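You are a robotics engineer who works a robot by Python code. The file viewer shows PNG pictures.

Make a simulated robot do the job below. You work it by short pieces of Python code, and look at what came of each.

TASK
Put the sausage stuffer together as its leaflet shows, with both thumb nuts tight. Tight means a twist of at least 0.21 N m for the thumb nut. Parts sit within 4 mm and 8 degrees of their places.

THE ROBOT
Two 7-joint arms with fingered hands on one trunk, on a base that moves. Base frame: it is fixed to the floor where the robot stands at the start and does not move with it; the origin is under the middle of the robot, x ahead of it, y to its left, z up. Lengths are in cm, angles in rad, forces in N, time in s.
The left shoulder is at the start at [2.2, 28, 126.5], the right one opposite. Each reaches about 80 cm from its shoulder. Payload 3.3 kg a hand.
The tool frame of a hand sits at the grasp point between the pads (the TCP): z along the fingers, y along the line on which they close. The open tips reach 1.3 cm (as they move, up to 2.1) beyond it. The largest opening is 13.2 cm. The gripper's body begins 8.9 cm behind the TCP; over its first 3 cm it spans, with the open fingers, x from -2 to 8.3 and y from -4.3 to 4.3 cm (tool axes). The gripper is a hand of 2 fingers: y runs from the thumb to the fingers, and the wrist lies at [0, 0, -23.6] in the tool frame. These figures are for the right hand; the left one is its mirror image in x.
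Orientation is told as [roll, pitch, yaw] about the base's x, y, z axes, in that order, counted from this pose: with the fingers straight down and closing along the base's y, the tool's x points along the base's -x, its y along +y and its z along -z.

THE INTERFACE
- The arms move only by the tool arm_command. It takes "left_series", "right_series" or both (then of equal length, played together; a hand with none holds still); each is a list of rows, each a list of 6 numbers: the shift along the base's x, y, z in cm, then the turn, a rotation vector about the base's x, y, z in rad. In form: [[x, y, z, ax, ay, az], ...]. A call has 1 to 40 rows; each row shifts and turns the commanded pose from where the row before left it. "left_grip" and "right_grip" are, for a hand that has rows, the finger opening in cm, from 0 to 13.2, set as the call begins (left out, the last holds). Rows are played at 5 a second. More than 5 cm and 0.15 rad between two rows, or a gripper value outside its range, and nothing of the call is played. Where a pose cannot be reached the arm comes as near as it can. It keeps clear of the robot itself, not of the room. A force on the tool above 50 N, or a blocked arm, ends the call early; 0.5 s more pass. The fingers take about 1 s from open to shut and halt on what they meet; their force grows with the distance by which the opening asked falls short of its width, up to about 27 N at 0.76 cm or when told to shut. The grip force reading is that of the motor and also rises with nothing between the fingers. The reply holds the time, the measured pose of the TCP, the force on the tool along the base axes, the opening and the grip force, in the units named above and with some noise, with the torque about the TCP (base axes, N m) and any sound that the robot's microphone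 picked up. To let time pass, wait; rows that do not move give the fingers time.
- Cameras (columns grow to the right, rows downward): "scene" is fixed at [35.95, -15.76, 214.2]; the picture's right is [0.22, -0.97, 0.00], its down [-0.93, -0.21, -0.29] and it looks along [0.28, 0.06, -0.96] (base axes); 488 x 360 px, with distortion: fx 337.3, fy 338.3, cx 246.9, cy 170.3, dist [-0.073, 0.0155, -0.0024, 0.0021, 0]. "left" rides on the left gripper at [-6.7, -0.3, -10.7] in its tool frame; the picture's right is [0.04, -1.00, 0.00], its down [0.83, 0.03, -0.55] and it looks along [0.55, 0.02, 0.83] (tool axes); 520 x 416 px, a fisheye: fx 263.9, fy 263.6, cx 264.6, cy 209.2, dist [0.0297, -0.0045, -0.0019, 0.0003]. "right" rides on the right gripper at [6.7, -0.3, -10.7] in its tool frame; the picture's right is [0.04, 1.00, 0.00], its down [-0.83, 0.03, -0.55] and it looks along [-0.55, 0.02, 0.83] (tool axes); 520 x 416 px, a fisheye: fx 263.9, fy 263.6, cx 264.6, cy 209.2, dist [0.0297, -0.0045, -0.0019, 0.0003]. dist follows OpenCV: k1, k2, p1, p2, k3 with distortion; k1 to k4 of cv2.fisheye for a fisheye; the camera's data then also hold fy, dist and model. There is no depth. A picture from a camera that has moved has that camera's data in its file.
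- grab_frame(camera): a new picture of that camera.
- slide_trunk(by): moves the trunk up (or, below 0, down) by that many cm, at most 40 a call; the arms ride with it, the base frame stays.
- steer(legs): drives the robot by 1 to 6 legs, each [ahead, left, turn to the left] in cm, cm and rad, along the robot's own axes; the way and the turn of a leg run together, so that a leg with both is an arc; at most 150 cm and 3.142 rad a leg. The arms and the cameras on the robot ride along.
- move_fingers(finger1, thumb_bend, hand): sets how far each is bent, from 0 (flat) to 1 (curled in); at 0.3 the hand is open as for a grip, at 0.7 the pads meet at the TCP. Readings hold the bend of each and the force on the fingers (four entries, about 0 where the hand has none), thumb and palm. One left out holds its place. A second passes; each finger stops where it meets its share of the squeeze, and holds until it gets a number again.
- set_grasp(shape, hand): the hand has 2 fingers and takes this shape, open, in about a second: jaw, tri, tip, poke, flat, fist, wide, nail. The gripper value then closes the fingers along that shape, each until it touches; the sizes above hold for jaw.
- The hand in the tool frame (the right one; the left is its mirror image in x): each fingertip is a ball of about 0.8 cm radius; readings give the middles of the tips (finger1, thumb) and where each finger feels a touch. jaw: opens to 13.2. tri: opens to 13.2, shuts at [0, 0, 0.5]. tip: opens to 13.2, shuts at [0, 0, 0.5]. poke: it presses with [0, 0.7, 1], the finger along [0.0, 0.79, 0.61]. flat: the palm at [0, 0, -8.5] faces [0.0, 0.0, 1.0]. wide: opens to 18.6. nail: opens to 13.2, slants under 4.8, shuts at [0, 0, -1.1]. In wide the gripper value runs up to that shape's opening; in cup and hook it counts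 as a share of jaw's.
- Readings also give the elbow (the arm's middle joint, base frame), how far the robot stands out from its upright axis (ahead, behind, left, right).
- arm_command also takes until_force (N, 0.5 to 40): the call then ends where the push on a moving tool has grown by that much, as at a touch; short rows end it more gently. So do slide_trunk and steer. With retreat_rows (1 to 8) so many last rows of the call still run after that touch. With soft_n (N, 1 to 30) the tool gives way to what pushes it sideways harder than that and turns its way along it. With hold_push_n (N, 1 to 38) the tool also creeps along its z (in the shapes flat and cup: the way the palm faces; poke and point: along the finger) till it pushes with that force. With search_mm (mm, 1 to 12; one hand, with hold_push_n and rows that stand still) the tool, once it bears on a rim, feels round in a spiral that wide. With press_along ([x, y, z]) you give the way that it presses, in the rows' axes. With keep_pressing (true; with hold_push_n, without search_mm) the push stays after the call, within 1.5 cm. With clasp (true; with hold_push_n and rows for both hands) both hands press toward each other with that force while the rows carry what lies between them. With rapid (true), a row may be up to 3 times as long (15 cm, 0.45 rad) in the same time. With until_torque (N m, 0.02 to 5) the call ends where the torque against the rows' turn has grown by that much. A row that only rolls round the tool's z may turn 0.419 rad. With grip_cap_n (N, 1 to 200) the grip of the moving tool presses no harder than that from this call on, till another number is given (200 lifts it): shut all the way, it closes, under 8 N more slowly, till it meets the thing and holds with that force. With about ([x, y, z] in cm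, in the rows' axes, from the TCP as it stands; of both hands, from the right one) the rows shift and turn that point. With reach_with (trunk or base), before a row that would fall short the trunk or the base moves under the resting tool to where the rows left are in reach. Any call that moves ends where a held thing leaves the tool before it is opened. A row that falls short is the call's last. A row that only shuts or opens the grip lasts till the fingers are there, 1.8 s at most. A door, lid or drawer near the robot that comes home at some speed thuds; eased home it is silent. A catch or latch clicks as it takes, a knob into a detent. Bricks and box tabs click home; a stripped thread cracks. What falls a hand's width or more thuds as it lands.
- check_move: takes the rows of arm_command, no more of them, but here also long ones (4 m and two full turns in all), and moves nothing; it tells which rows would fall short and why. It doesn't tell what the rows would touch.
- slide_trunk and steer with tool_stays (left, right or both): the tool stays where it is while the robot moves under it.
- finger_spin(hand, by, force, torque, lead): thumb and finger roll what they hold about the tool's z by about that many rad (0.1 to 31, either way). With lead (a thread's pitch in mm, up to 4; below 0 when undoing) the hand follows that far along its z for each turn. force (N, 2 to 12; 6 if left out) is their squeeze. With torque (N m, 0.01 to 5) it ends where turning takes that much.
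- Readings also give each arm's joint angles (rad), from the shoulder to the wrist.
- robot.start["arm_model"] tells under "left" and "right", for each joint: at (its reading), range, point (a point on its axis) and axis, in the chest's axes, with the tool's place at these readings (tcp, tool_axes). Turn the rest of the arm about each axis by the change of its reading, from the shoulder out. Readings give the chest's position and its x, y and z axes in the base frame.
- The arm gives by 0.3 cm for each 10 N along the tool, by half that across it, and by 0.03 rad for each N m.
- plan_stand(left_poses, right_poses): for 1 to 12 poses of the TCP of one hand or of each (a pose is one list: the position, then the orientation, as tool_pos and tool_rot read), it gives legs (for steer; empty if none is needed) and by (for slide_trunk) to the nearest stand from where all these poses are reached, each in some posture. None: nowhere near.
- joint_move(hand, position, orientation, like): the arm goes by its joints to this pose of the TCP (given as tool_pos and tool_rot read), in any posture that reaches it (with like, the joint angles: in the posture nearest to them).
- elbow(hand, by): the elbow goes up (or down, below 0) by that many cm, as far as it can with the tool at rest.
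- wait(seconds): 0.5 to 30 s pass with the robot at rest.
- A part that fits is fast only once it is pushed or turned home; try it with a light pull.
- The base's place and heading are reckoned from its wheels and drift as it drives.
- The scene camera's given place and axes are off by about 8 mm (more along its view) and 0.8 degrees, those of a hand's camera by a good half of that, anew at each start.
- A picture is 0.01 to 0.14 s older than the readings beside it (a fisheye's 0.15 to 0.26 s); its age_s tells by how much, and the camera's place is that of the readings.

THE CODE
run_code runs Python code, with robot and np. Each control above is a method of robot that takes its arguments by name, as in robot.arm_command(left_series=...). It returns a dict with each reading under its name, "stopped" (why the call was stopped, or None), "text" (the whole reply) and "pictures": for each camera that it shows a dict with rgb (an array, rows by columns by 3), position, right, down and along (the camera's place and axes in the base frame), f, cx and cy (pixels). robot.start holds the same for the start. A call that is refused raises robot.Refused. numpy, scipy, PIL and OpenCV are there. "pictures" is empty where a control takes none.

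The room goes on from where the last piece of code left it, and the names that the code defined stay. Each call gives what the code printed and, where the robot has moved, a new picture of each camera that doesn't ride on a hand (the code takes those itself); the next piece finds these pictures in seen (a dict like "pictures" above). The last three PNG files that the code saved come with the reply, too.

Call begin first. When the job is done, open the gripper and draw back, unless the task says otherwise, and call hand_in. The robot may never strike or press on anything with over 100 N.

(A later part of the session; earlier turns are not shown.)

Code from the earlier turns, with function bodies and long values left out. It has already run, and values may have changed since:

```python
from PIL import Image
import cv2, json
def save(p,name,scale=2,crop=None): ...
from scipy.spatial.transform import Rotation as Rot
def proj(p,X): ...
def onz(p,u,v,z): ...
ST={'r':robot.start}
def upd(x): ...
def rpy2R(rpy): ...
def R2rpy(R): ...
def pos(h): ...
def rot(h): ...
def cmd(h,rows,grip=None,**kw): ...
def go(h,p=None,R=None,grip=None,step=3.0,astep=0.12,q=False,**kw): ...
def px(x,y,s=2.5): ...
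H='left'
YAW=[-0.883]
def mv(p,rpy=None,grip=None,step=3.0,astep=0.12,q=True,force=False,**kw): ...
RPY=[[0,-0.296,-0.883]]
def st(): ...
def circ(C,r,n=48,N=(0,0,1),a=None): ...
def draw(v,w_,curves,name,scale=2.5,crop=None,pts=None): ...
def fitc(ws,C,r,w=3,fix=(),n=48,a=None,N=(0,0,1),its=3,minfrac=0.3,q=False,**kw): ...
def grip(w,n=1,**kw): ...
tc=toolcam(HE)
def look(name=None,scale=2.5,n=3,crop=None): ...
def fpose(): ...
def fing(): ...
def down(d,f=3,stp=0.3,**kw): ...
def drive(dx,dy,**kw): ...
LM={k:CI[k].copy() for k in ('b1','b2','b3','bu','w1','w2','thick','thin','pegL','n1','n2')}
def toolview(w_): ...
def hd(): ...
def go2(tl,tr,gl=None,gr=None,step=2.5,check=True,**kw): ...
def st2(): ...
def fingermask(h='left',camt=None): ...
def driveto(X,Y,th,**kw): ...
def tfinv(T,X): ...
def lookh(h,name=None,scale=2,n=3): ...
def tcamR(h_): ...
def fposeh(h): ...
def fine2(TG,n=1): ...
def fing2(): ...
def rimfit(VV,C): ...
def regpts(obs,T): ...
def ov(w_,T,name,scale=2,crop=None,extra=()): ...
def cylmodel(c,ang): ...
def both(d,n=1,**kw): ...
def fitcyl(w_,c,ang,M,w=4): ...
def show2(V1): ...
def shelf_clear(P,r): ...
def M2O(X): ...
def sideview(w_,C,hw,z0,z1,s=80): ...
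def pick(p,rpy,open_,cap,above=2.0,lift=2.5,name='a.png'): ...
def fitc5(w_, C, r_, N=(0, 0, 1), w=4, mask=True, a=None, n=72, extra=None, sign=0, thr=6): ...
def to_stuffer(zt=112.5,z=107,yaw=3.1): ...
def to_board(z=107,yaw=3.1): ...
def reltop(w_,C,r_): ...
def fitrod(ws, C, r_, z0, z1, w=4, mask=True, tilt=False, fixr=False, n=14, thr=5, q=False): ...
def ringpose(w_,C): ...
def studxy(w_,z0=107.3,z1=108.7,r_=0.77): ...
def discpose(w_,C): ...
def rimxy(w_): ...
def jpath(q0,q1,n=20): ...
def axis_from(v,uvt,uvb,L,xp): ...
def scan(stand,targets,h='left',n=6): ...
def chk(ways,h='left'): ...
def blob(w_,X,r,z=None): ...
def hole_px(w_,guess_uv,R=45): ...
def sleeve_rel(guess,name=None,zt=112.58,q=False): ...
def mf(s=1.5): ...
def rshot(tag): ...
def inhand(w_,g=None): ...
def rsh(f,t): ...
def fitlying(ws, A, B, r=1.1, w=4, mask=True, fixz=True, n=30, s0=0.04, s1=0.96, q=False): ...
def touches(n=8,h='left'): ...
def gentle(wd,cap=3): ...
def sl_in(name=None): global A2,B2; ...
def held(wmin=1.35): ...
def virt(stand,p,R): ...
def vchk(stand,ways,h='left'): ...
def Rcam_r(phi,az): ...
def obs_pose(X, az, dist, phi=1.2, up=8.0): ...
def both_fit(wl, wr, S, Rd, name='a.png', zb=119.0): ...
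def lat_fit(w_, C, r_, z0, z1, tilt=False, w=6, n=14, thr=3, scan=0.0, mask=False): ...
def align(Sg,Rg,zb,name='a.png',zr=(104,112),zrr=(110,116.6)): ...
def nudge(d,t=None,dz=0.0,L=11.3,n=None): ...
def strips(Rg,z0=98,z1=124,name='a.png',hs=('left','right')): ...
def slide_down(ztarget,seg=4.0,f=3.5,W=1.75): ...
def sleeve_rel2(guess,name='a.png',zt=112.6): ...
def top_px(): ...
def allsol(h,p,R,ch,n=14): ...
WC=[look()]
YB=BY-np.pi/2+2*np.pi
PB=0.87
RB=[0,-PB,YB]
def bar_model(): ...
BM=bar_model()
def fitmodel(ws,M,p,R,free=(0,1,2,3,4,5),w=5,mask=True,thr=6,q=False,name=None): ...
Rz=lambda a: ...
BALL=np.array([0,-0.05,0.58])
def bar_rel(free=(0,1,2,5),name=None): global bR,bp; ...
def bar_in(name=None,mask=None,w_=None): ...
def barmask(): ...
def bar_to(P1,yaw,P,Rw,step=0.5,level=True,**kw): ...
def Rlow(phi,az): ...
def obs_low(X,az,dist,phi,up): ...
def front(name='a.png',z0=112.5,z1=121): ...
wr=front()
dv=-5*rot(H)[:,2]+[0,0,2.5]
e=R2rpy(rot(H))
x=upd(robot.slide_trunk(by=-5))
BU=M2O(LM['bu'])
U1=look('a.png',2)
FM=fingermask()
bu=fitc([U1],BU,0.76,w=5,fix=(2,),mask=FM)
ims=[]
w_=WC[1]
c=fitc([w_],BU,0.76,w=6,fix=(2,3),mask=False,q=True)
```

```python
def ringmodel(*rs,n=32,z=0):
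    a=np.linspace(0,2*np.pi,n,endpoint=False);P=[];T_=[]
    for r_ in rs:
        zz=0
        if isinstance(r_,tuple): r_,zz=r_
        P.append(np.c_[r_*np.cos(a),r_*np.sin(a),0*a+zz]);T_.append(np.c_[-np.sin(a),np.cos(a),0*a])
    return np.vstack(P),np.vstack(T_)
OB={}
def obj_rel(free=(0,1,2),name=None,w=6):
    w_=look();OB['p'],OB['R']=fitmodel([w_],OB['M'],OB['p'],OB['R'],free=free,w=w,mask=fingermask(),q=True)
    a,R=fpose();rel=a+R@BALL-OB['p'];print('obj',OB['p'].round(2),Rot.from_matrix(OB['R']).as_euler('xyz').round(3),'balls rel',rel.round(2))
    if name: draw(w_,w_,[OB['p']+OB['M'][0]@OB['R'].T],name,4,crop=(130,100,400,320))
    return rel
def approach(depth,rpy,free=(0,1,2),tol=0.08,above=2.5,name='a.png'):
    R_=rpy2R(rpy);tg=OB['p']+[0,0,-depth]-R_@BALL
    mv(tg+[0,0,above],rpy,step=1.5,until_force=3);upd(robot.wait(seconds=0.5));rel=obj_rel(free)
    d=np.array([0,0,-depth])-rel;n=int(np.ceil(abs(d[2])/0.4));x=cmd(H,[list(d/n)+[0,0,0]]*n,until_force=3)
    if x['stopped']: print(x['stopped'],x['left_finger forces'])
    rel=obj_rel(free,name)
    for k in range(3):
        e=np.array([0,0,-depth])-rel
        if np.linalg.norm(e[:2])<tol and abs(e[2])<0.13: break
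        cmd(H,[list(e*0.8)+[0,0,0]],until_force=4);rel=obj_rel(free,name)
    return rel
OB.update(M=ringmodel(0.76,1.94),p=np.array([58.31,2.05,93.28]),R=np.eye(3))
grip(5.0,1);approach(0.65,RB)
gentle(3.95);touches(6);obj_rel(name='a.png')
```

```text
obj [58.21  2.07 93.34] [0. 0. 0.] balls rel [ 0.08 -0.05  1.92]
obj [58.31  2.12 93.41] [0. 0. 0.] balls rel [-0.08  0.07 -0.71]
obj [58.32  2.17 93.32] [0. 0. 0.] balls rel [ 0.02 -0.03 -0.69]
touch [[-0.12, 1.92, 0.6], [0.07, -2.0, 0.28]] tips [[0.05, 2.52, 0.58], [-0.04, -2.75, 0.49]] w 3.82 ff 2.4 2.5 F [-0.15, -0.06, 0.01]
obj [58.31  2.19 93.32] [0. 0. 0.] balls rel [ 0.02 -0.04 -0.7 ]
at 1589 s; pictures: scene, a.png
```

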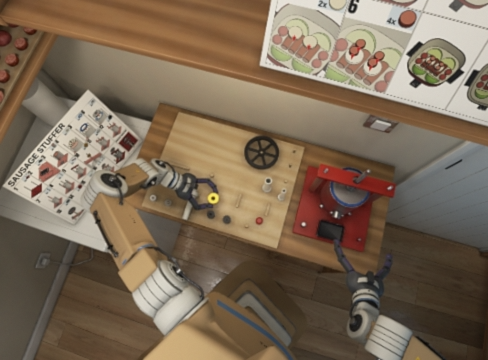

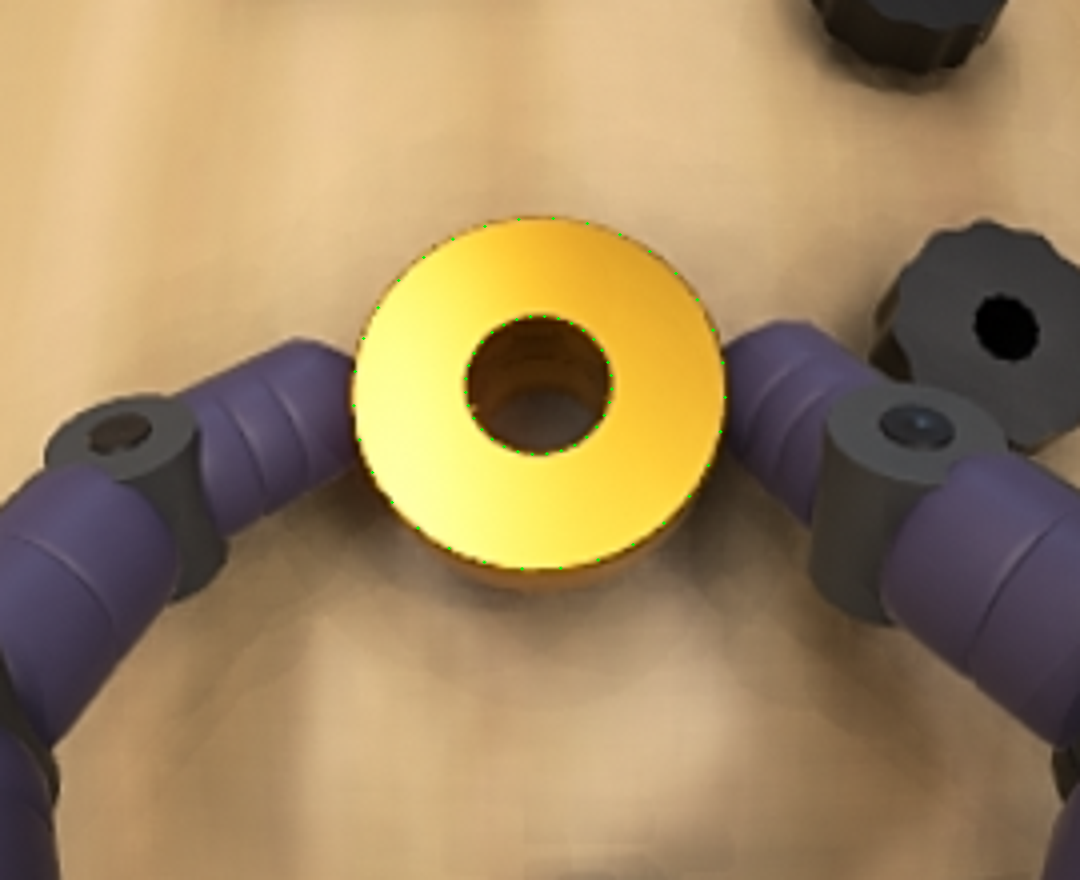

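```python
grip(4.2,2);grip(5.0,2)
RU=[0,-PB,YB+0.245];a,R=fpose();b=a+R@BALL
mv(b-rpy2R(RU)@BALL,RU,astep=0.05,until_force=3)
rel=obj_rel()
for k in range(3):
    e=np.array([0,0,-0.65])-rel
    if np.linalg.norm(e[:2])<0.09 and abs(e[2])<0.13: break
    cmd(H,[list(e*0.8)+[0,0,0]],until_force=4);rel=obj_rel()
gentle(3.9);touches(6);obj_rel(name='a.png')
```

```text
obj [58.32  2.14 93.28] [0. 0. 0.] balls rel [-0.01  0.01 -0.55]
touch [[-0.02, 1.92, 0.48], [0.02, -1.9, 0.52]] tips [[0.04, 2.56, 0.51], [-0.01, -2.64, 0.57]] w 3.51 ff 2.8 3.1 F [-0.37, -0.19, -0.3]
obj [58.34  2.16 93.26] [0. 0. 0.] balls rel [-0.03 -0.02 -0.55]
at 1602 s; pictures: scene, a.png
```

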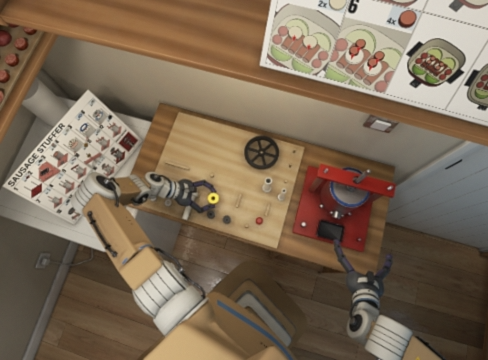

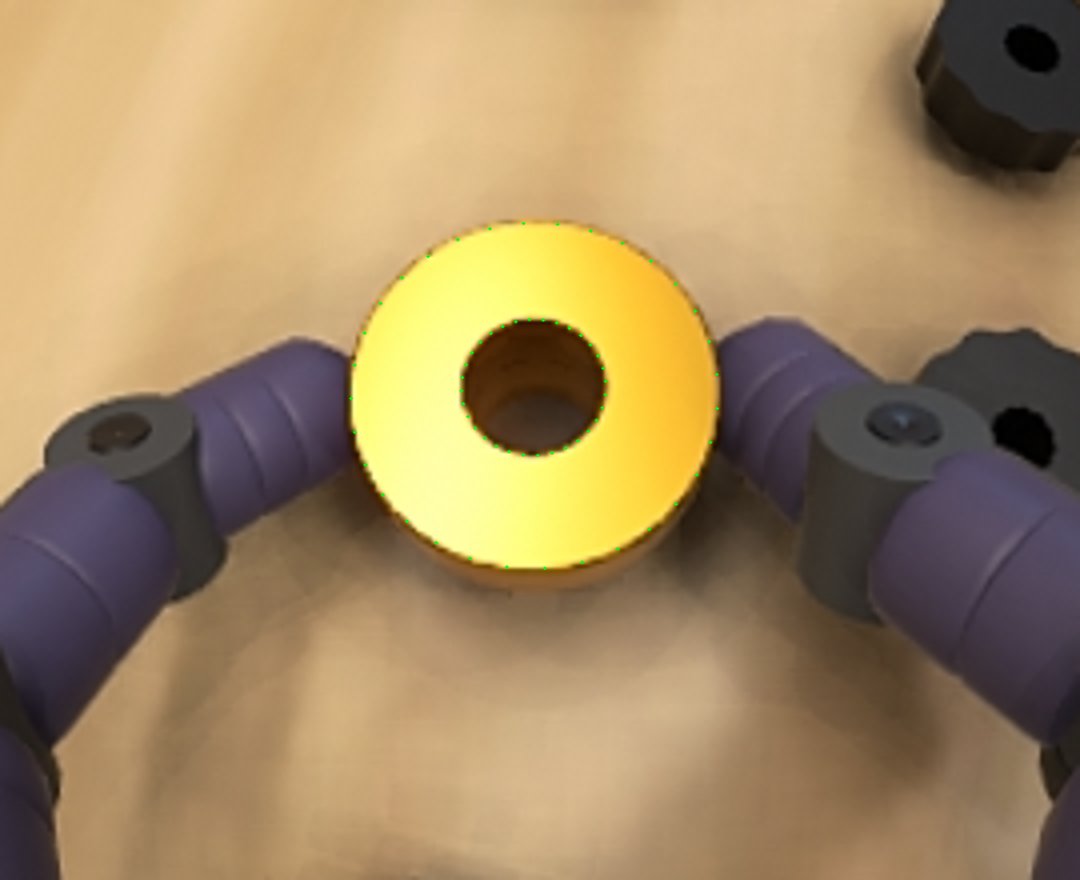

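```python
for c in (6,10,15): grip(0,3,grip_cap_n=c)
grip(0,6,grip_cap_n=15);obj_rel()
def obj_grab():
    a,R=fpose();OB['T']=[R.T@(OB['p']-a),R.T@OB['R']]
def obj_in(name=None,free=(0,1,2),w=5,mask=None):
    w_=look();tv=toolview(w_);p_,R_=fitmodel([tv],OB['M'],*OB['T'],free=free,w=w,mask=fingermask() if mask is None else mask,q=True);OB['T']=[p_,R_]
    a,R=fpose();P=a+R@p_;Rw=R@R_;print('obj',P.round(2),'axis',Rw[:,2].round(3),'in tool',p_.round(2),'w',ST['r']['left_width'])
    if name: draw(w_,w_,[P+OB['M'][0]@Rw.T],name,4,crop=(130,100,400,320))
    return w_,P,Rw
obj_grab();RPY[0]=RU;YAW[0]=RU[2]
cmd(H,[[0,0,0.3,0,0,0]]*10);touches(3);obj_in(free=(0,1,2,3,4))
mv([58.5,-5,108],RB,step=0.7,astep=0.04);held(3.2);obj_in()
x=upd(robot.slide_trunk(by=5,until_force=10));held(3.2)
mv([60,-18,126],RB,step=0.7);held(3.2);obj_in();st()
mv([66,-37,128.6],RB,step=0.7);held(3.2);w,P,Rw=obj_in('a.png',free=(0,1,2,3,4));st();save(w,'b.png',2)
```

```text
obj [58.38  2.18 93.27] [0. 0. 0.] balls rel [-0.07 -0.04 -0.56]
touch [[0.03, 2.0, 0.47], [0.01, -1.94, 0.46]] tips [[0.02, 2.52, 0.44], [0.04, -2.44, 0.47]] w 3.33 ff 13.6 13.8 F [0.24, 0.18, -1.49]
obj [58.29  2.17 96.3 ] axis [ 0.034 -0.013  0.999] in tool [-0.45  0.02  0.13] w 3.33
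obj [ 58.43  -5.43 108.24] axis [ 0.035 -0.033  0.999] in tool [-0.45  0.02  0.13] w 3.32
obj [ 60.13 -18.33 126.31] axis [ 0.028 -0.025  0.999] in tool [-0.45  0.03  0.14] w 3.32
left t 1625.4 pos [60.11, -17.95, 126.01] rot [0.006, -0.873, -1.661] F [0.5, 0.5, -1.0] M [0.03, 0.03, -0.01] w 3.32 gf 14.9 stop: None
left q [0.686, 1.361, -0.415, 2.046, -1.082, 0.339, 2.801] elbow [48.9, 21.27, 140.12] chest [11.35, -20.79, 144.08]
shelf 6.2
obj [ 65.85 -37.65 128.73] axis [0.022 0.004 1.   ] in tool [-0.43  0.03  0.17] w 3.32
left t 1634.4 pos [65.82, -37.18, 128.54] rot [0.001, -0.869, -1.652] F [-0.4, 0.3, -0.8] M [0.01, 0.01, -0.01] w 3.32 gf 14.6 stop: None
left q [1.333, 0.67, -0.866, 1.382, -1.278, 0.061, 2.705] elbow [57.22, 1.62, 140.19] chest [11.4, -21.0, 144.0]
shelf 3.4
at 1634 s; pictures: scene, a.png, b.png
```

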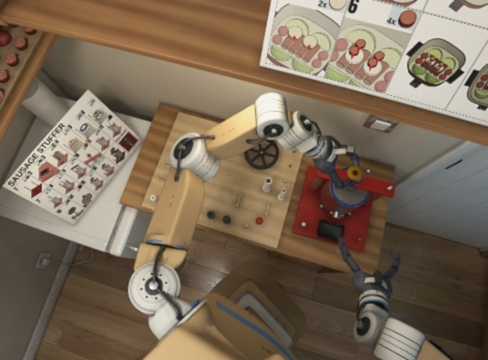

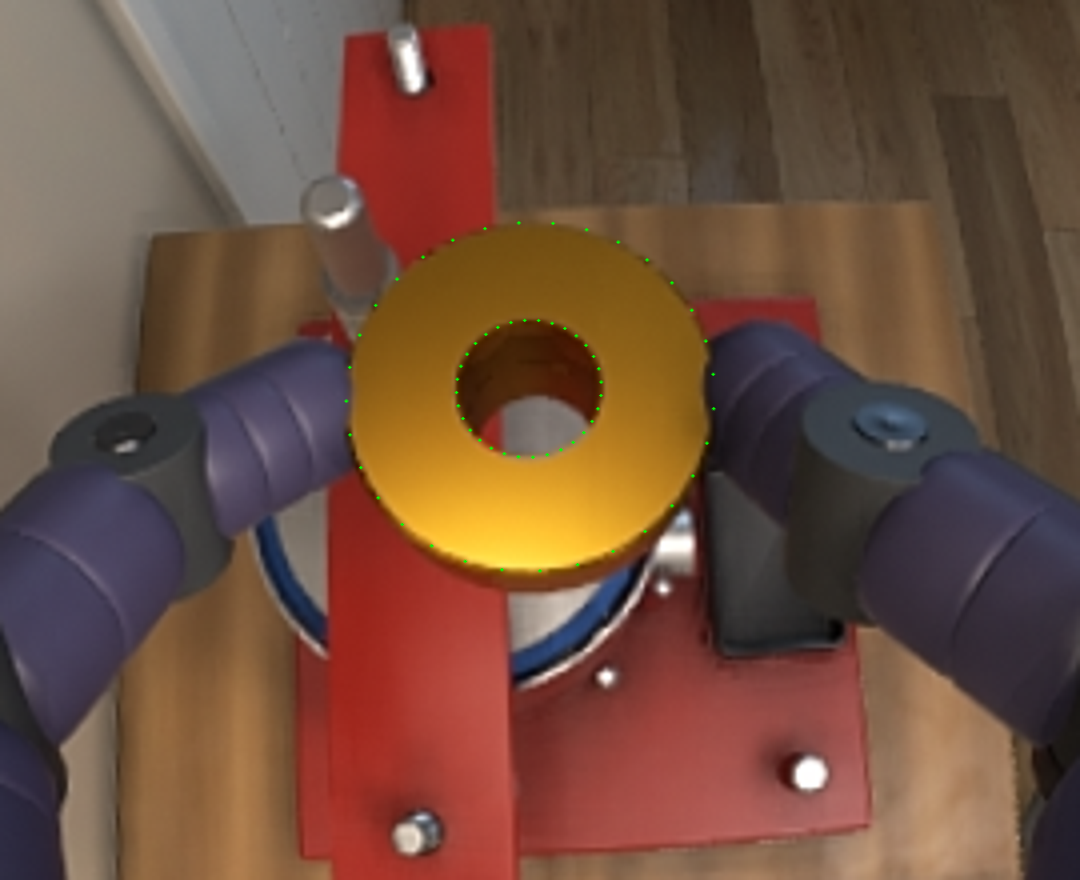

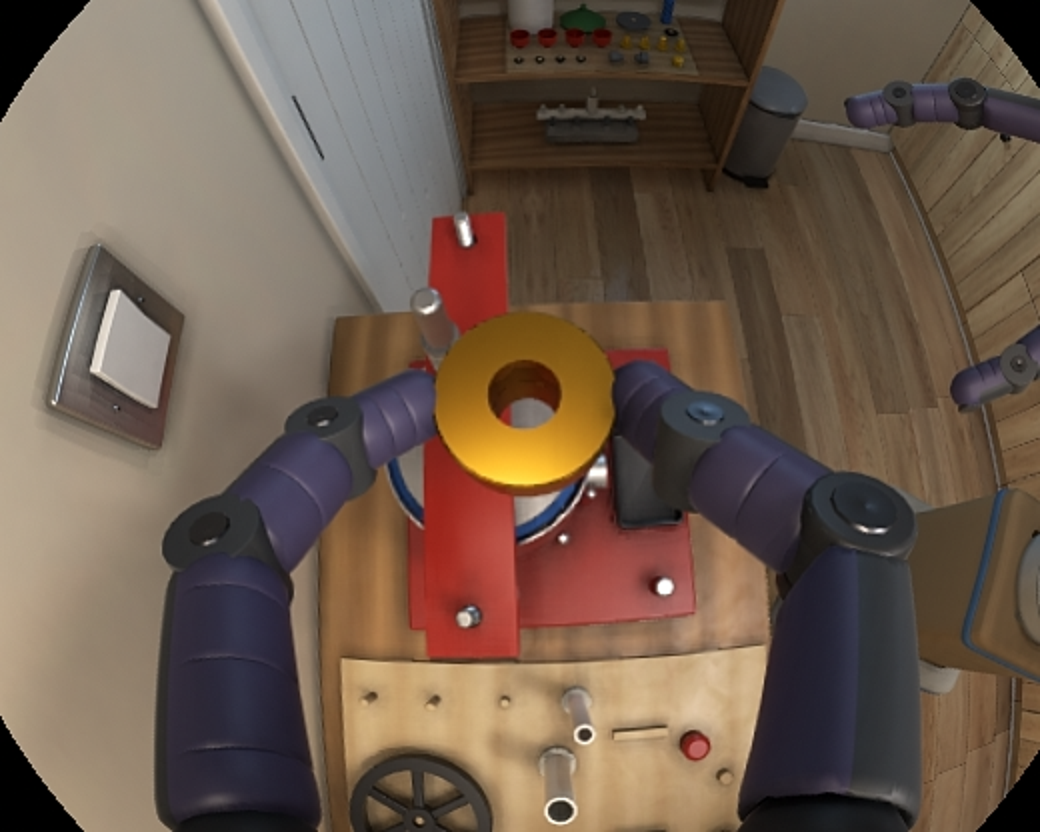

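```python
upd(robot.wait(seconds=0.5));held(3.2)
w,P,Rw=obj_in(free=(0,1,2,3,4))
sp=onz(w,*(np.array([130,100])+px(332,200,4)),125.15);sp=fitc([w],sp,0.47,w=2,fix=(2,3),mask=False,n=24)[:3];print('spindle tip',sp)
def obj_to(P1,P,Rw=None,step=0.5,**kw):
    rv=np.zeros(3) if Rw is None else np.cross(Rw[:,2],[0,0,1.])
    a,R=fpose();a1=np.array(P1,float)+Rot.from_rotvec(rv).apply(a-P);d=a1-a;n=int(max(1,np.ceil(np.linalg.norm(d)/step),np.ceil(np.linalg.norm(rv)/0.02)))
    x=cmd(H,[list(d/n)+list(rv/n)]*n,**kw)
    if x['stopped']: print(x['stopped'])
    return x
obj_to([sp[0],sp[1],128.4],P,until_force=3);held(3.2);upd(robot.wait(seconds=0.5))
w,P,Rw=obj_in(free=(0,1,2,3,4));st()
draw(w,w,[circ(P,0.76),circ(P-2.6*Rw[:,2],0.76),circ([sp[0],sp[1],125.15],0.5)],'a.png',12,crop=(225,160,305,240));save(w,'b.png',2)
```

```text
obj [ 65.85 -37.64 128.73] axis [0.023 0.007 1.   ] in tool [-0.42  0.03  0.17] w 3.32
[ 68.572 -42.28  125.15    0.47 ] views 1 pts 24 mad 0.17
spindle tip [ 68.572 -42.28  125.15 ]
obj [ 68.78 -42.25 128.67] axis [ 0.016 -0.028  0.999] in tool [-0.51  0.02  0.01] w 3.32
left t 1639.2 pos [68.76, -41.9, 128.26] rot [0.001, -0.869, -1.652] F [0.2, 0.9, -2.0] M [0.01, -0.01, -0.01] w 3.32 gf 15.6 stop: None
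left q [1.454, 0.482, -0.981, 0.983, -1.234, 0.108, 2.524] elbow [56.81, -4.27, 142.77] chest [11.41, -21.04, 144.0]
shelf 3.4
at 1639 s; pictures: scene, a.png, b.png
```

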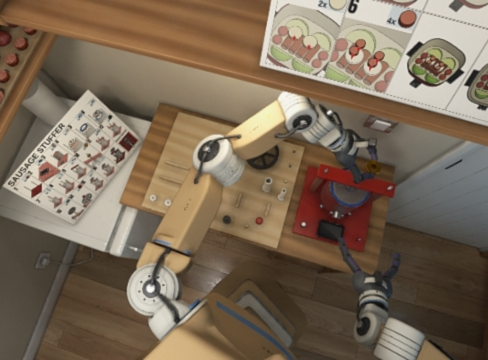

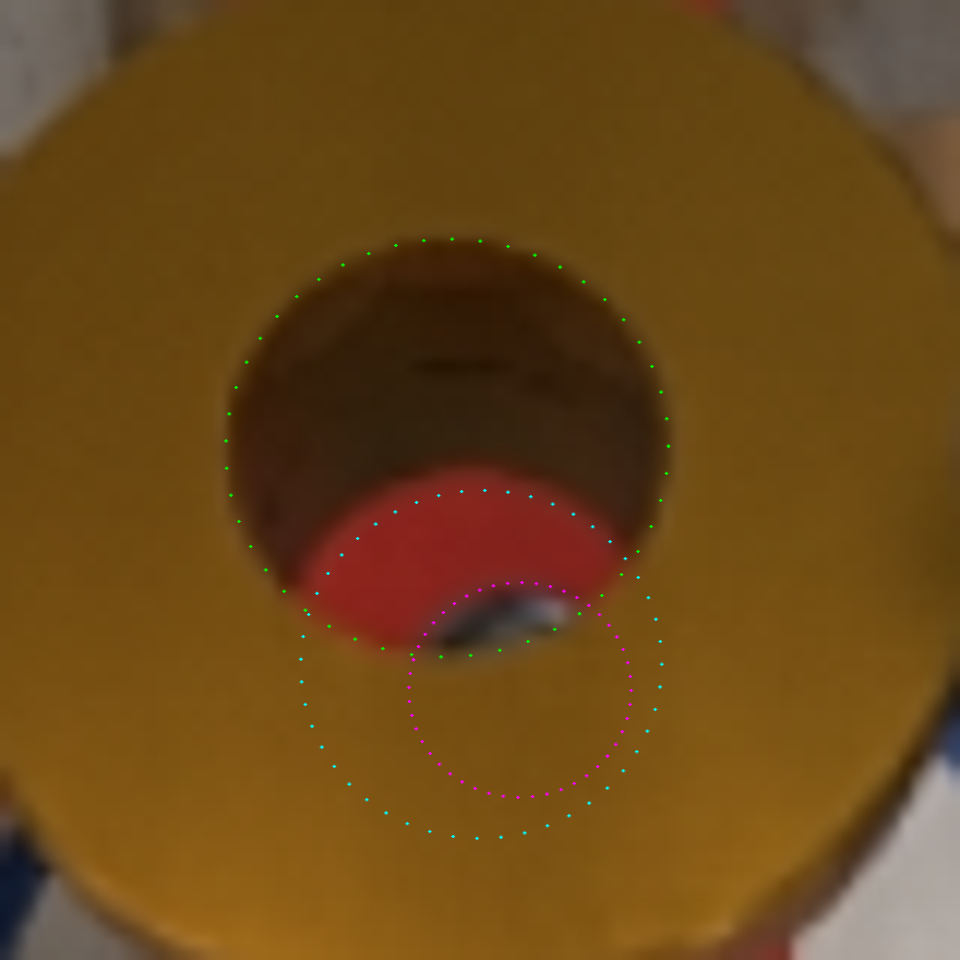

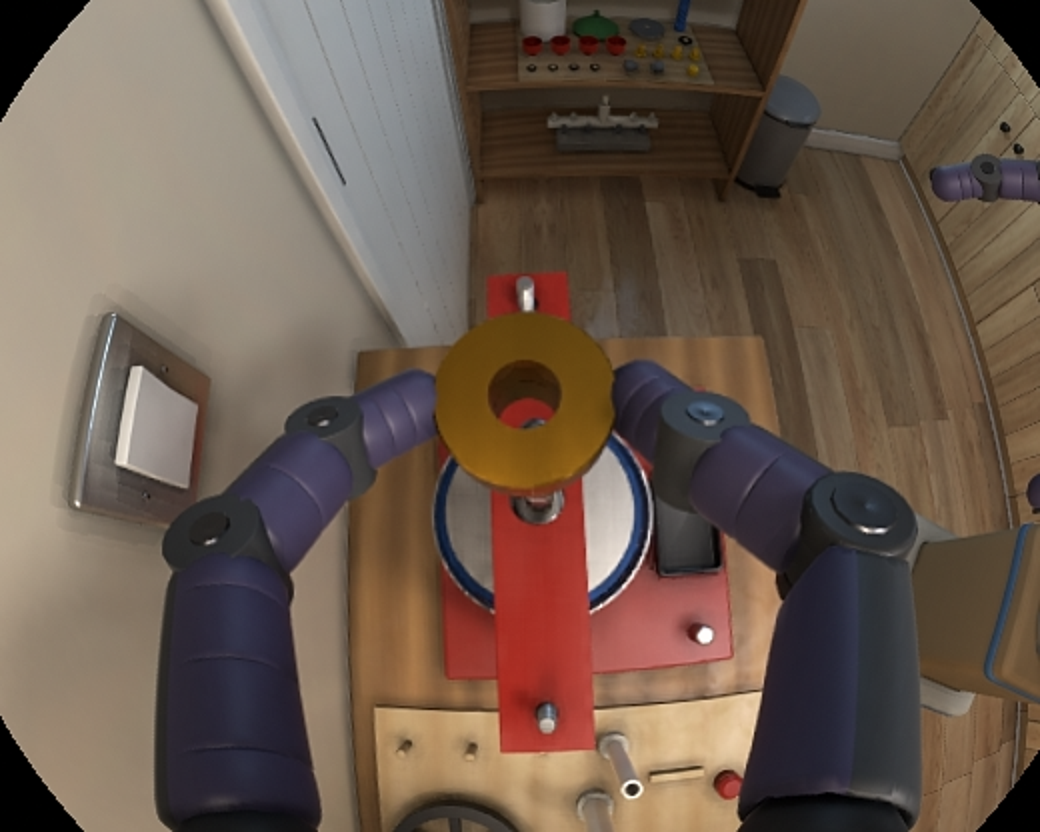

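```python
OB['T'][1]=fpose()[1].T.copy()
x=cmd(H,[[-0.1,0,-0.2,0,0,0]]*2+[[0,0,-0.25,0,0,0]]*11,until_force=2.5);print(x['stopped']);mf(0.7)
w,P,Rw=obj_in()
sp2=fitc([w],[P[0],P[1],125.15],0.47,w=4,fix=(2,3),mask=False,n=24)
draw(w,w,[circ(P,0.76),circ(sp2[:3],0.47)],'a.png',12,crop=(225,160,305,240))
```

```text
None
F [0.12, -0.03, -1.86] ff 13.5 13.7 w 3.32 z [68.48, -41.77, 125.05] [[-0.01, 2.03, 0.51], [-0.03, -1.94, 0.57]]
obj [ 68.4  -42.1  125.38] axis [-0.  0.  1.] in tool [-0.46  0.03  0.08] w 3.32
[ 68.488 -42.112 125.15    0.47 ] views 1 pts 23 mad 1.25
at 1644 s; pictures: scene, a.png
```

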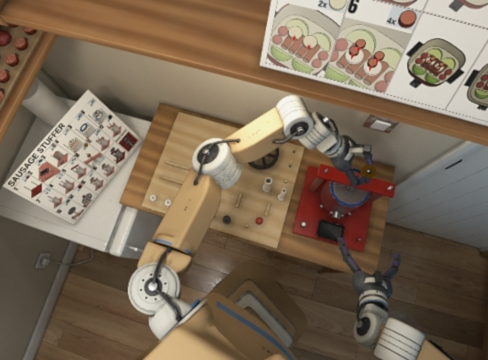

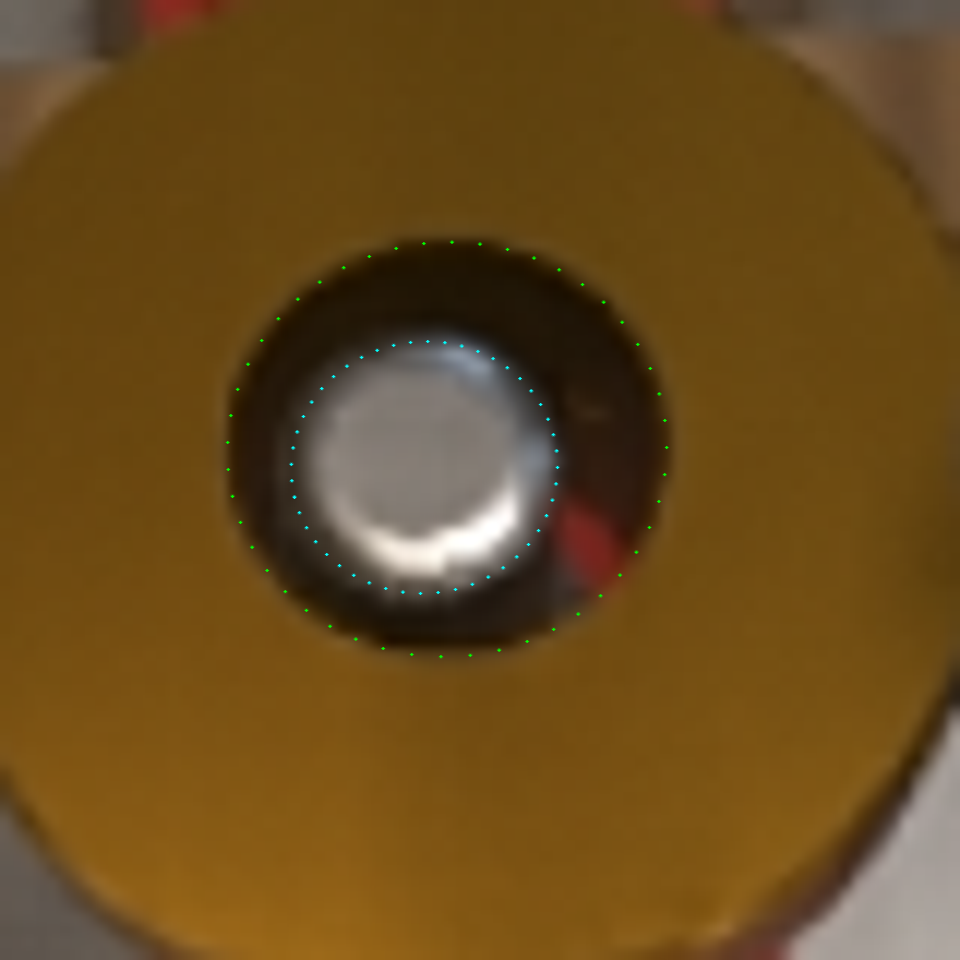

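```python
cmd(H,[[0.1,-0.02,0,0,0,0]])
x=down(1.6,2.5,0.15);mf(0.7)
if not x['stopped']:
    x=down(5.2,3,0.3);mf(0.7)
w,P,Rw=obj_in();save(w,'a.png',2)
def ringmask(r_=2.15):
    M=fingermask();cv2.fillPoly(M,[proj(tc,OB['T'][0]+circ([0,0,-0.3],r_)@OB['T'][1].T).round().astype(np.int32)],1);return M
M_=ringmask();M_[:200,235:290]=1
bp,bR=fitmodel([w],BM,[68.65,-42.1,115.3],Rz(-0.068),free=(0,1,5),w=5,mask=M_,name='b.png');print('bush - bar',P-bp)
```

```text
down None [ 68.647 -41.709 123.431] [-0.3, -0.6, -2.1] [-0.01, -0.01, 0.01]
F [0.1, -0.16, -1.31] ff 13.6 13.6 w 3.32 z [68.73, -41.85, 123.43] [[0.0, 1.99, 0.5], [-0.01, -1.9, 0.43]]
down None [ 68.537 -41.727 118.284] [-0.4, -0.3, -1.1] [0.0, 0.04, -0.01]
F [-0.01, 0.12, -1.17] ff 13.6 13.6 w 3.32 z [68.52, -41.72, 118.28] [[0.04, 1.99, 0.51], [0.03, -1.97, 0.56]]
obj [ 68.55 -42.09 118.62] axis [-0.     0.001  1.   ] in tool [-0.47  0.02  0.06] w 3.32
fit [ 68.68 -42.02 115.3 ] [ 0.     0.    -0.064] [40] 0.36
bush - bar [-0.137 -0.068  3.324]
at 1653 s; pictures: scene, a.png, b.png
```

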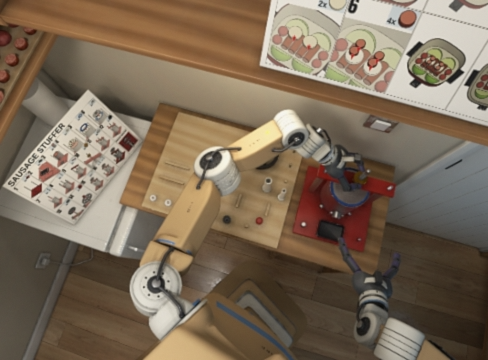

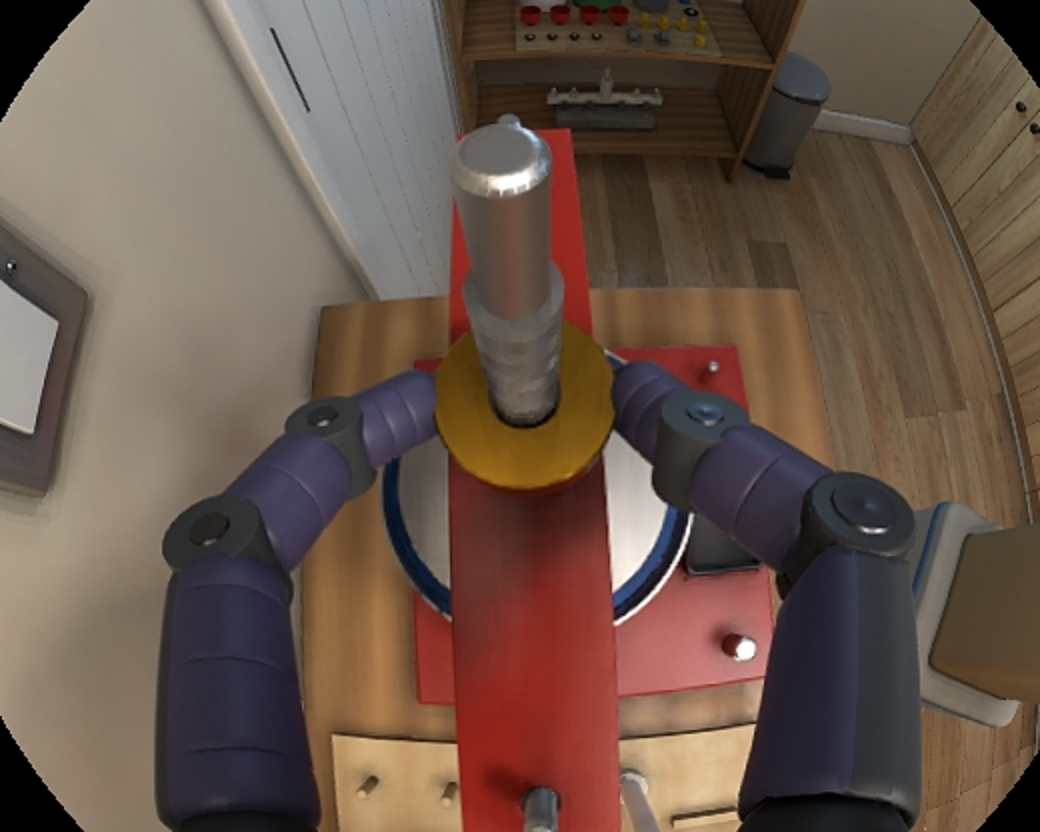

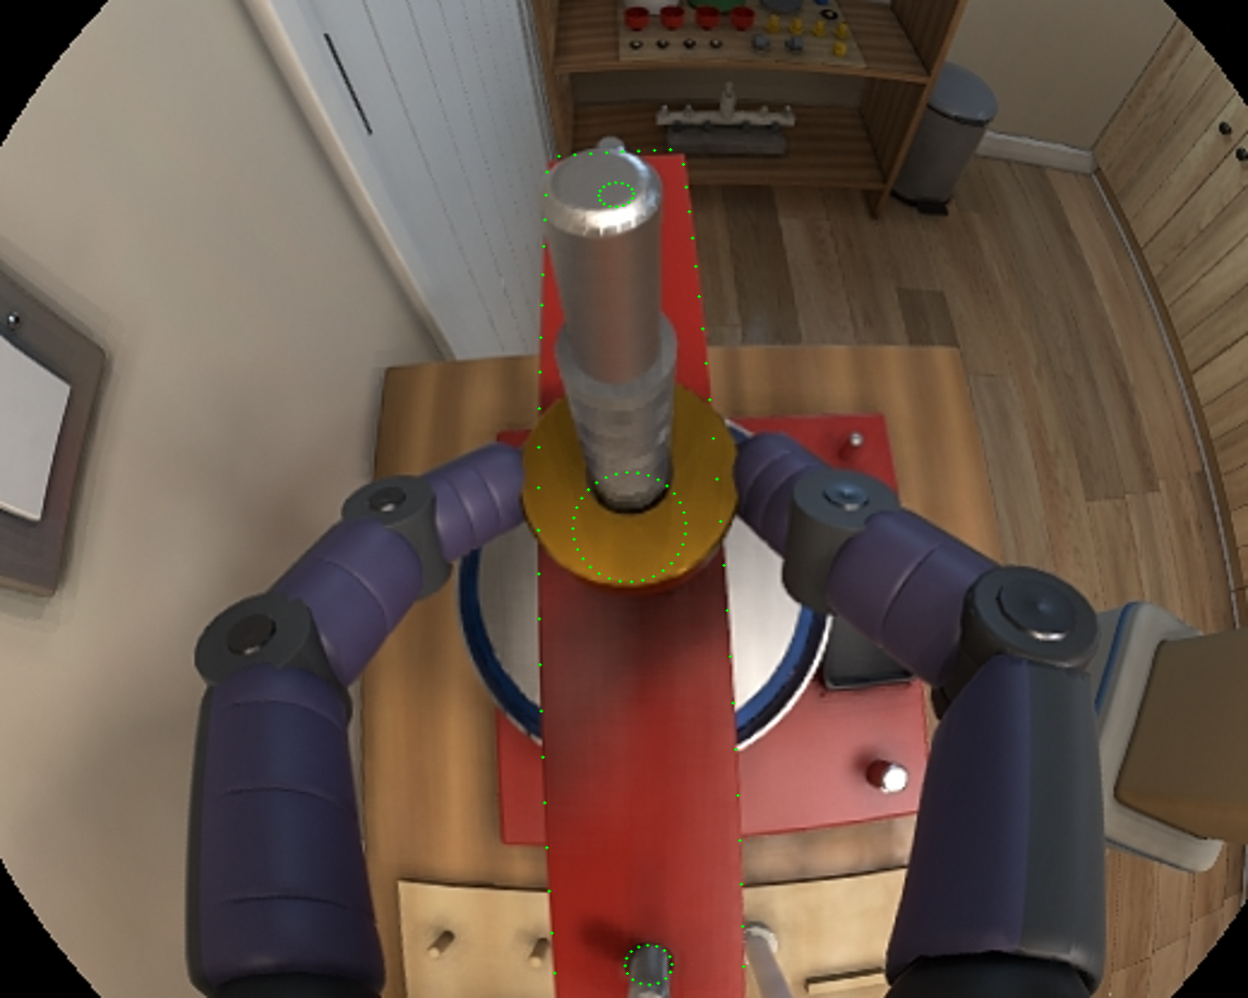

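```python
cmd(H,[[0.065,0.06,-0.2,0,0,0]]*2);mf(0.5)
x=down(2.0,3,0.15);mf(0.7);w,P,Rw=obj_in()
go('right',pos('right')+[7,4,-4],None,q=True,until_force=4);upd(robot.wait(seconds=0.5));wr=front('a.png')
```

```text
F [-0.45, -0.41, -1.46] ff 13.4 13.8 w 3.32 z [68.7, -41.76, 117.92] [[0.08, 2.03, 0.47], [0.03, -1.83, 0.49]]
down stopped in row 14 (left hand): the force on the tool changed by as much as was asked; the commanded pose now lies on the row's line, as far along as the tool got [ 68.624 -41.678 116.315] [-0.4, 0.1, 0.7] [0.02, 0.02, 0.01]
F [-0.66, -0.36, 0.11] ff 13.7 14.3 w 3.3 z [68.59, -41.72, 116.34] [[-0.01, 1.99, 0.48], [0.03, -1.89, 0.48]]
obj [ 68.61 -42.01 116.71] axis [0.    0.001 1.   ] in tool [-0.52  0.01 -0.  ] w 3.3
at 1664 s; pictures: scene, a.png
```

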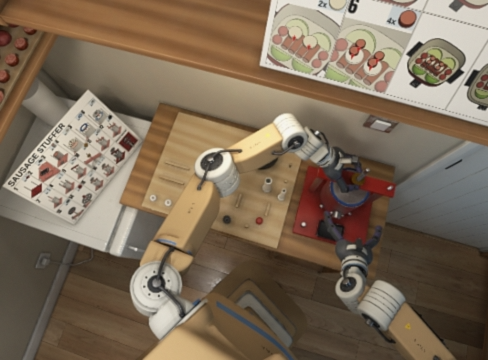

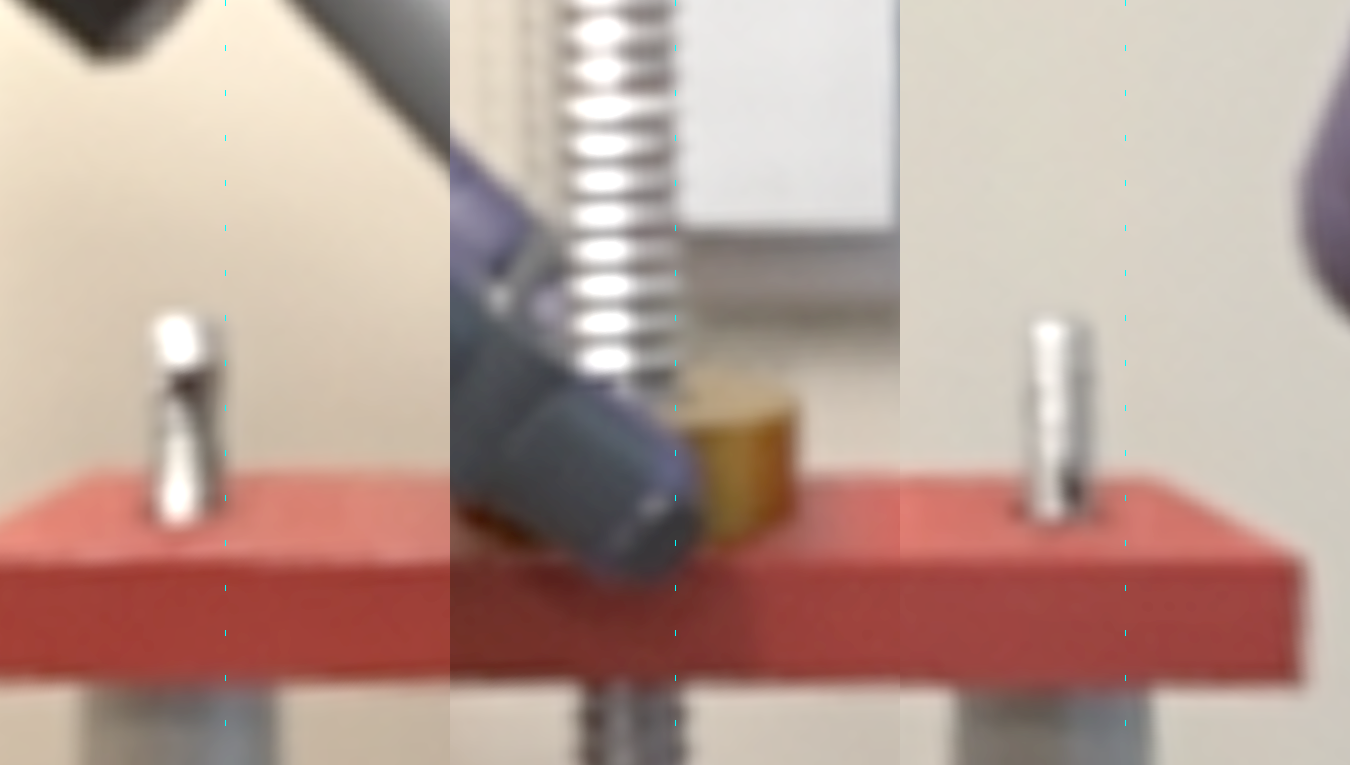

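```python
grip(4.0,2);grip(5.2,2);fing()
dv=-5*rot(H)[:,2]+[0,0,2.5]
x=cmd(H,[list(dv/6)+[0,0,0]]*6,until_force=3);print(x['stopped'])
upd(robot.wait(seconds=0.5));wr=front('c.png')
go('right',pos('right')+[-9,-6,0],None,q=True)
e=R2rpy(rot(H));YAW[0]=e[2]+2*np.pi;RPY[0]=[e[0],e[1],YAW[0]]
mv([61,-24,122],RB,until_force=4)
x=upd(robot.slide_trunk(by=-6))
mv([58,-10,110],[0,-0.4,3.8],until_force=4);st()
WA=M2O(LM['w2']);WB_=M2O(LM['w1']);print(WA,WB_)
ways=[([57,5,106],rpy2R([0,0,2.6])),([WA[0],WA[1],100],rpy2R([0,0,1.5])),([WA[0],WA[1],92.2],rpy2R([0,0,1.5])),([WB_[0],WB_[1],92.2],rpy2R([0,0,1.5]))]
chk(ways)
```

```text
w 5.15 gf 0.0 tips [[0.03, 3.33, 0.51], [0.02, -3.39, 0.52]] ff [0.0, 0.0, 0.0, 0.0, 0.1, 0.0] F [-0.1, -0.1, 0.6] M [0.0, -0.01, -0.03] []
None
left t 1686.6 pos [57.84, -10.0, 109.77] rot [0.005, -0.405, -2.486] F [-0.2, 0.1, -0.3] M [0.02, 0.04, 0.01] w 5.15 gf 0.1 stop: None
left q [1.559, 1.141, -1.525, 1.74, -1.478, 0.384, 1.874] elbow [54.61, 14.3, 138.14] chest [11.24, -20.83, 138.17]
shelf 13.3
[53.299 18.187 91.761] [53.784 24.178 91.744]
left hand would fall short: row 2, 3 (row 2: joint 3, 5 at its end (1 is at the shoulder); short by 13.9 cm and 1.012 rad; another posture of the arm reaches the last pose; with reach_with the robot looks for a place from which the rows are in reach)
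at 1687 s; pictures: scene, c.png
```

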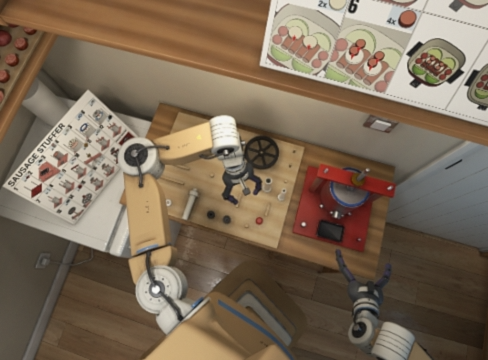

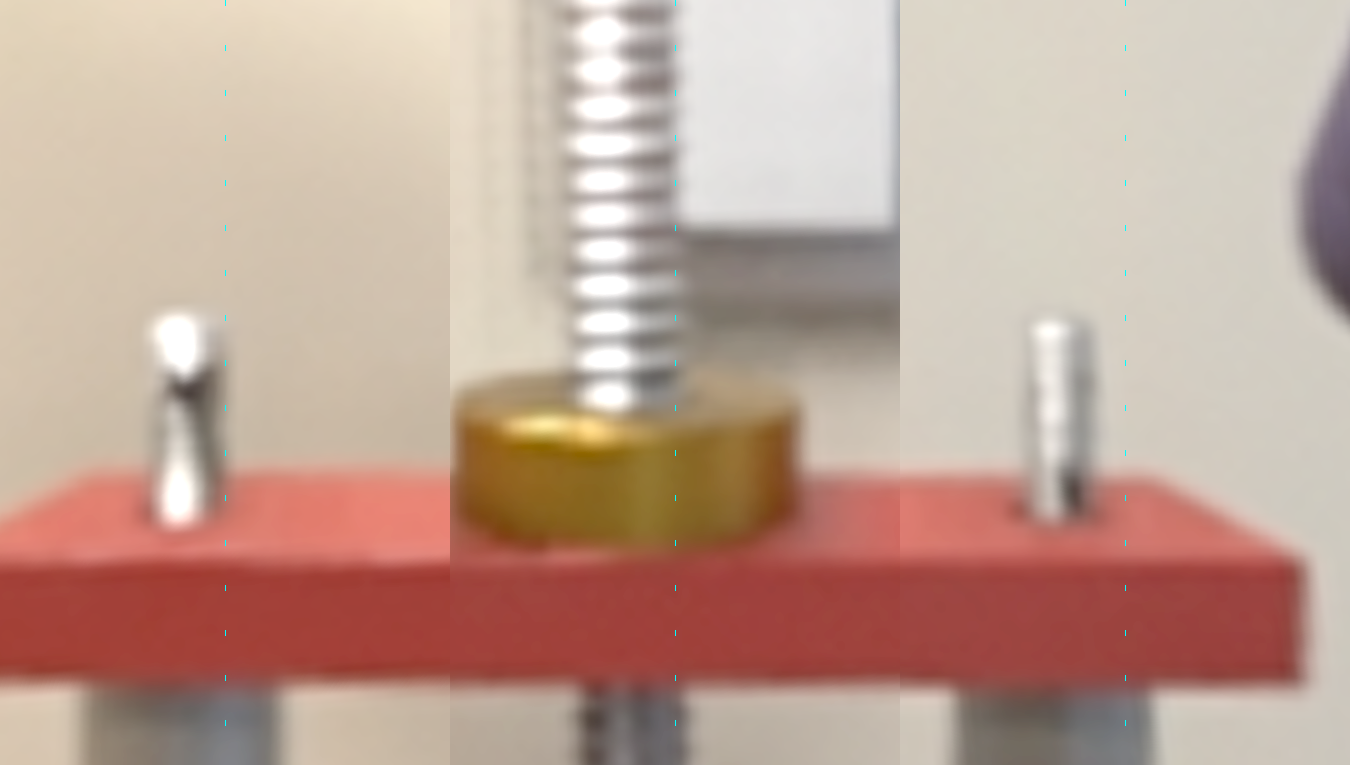

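```python
mv([56,-12,108],[0,0,3.06],until_force=4);st()
X,Y,th=ST['r']['robot x, y, heading']
drive(-1,-7)
x=upd(robot.steer(legs=[[0,0,float(-0.885-hd())]]));print(x['stopped'],x['robot x, y, heading'])
e=R2rpy(rot(H));YAW[0]=e[2];RPY[0]=list(e);st2()
RV=[0,0,3.06]
ways=[([58,-12,107],rpy2R(RV)),([58,2,107],rpy2R(RV)),([54,18,100],rpy2R(RV)),([53.3,18.2,92.2],rpy2R(RV)),([53.8,24.2,92.2],rpy2R(RV)),([58,2,107],rpy2R(RV)),([59,-26,112],rpy2R(RV)),([62,-30,120],rpy2R(RV)),([69.3,-32.3,119.5],rpy2R(RV)),([60,-42,120],rpy2R(RV)),([68,-52,119.5],rpy2R(RV)),([68,-52,116],rpy2R(RV))]
chk(ways)
```

```text
left t 1688.7 pos [55.94, -11.81, 108.26] rot [0.001, 0.003, 3.059] F [0.1, -0.6, 0.6] M [0.02, -0.01, 0.01] w 5.15 gf 0.0 stop: None
left q [1.925, 0.883, -2.042, 2.128, -1.292, 0.082, 1.712] elbow [56.08, 7.63, 144.17] chest [11.27, -20.91, 138.44]
shelf 9.2
drive None [9.77, -27.49, -0.595]
None [9.62, -27.66, -0.877]
left t 1691.9 pos [55.92, -32.09, 108.25] rot [0.001, 0.002, 2.772] F [0.8, -0.5, 0.6] M [0.03, 0.04, 0.0] w 5.15 gf 0.2 stop: None
left q [1.925, 0.883, -2.04, 2.128, -1.292, 0.084, 1.716] elbow [61.26, -13.26, 144.3] chest [10.29, -28.13, 138.5]
right t 1691.9 pos [35.91, -62.86, 114.25] rot [-0.004, -0.898, -0.353] F [-0.2, -0.3, 0.4] M [0.02, -0.01, -0.01] w 13.01 gf 0.2 stop: None
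right q [1.232, 0.283, -1.285, 2.093, -1.433, -1.023, 0.976] elbow [2.51, -71.74, 129.79] chest [10.29, -28.13, 138.5]
left hand would fall short: row 1, 2, 3, 4, 5, 6, 7, 11, 12 (row 1: joint 3, 5 at its end (1 is at the shoulder); short by 4.4 cm and 0.052 rad; another posture of the arm reaches the last pose; with reach_with the robot looks for a place from which the rows are in reach)
at 1692 s; pictures: scene
```

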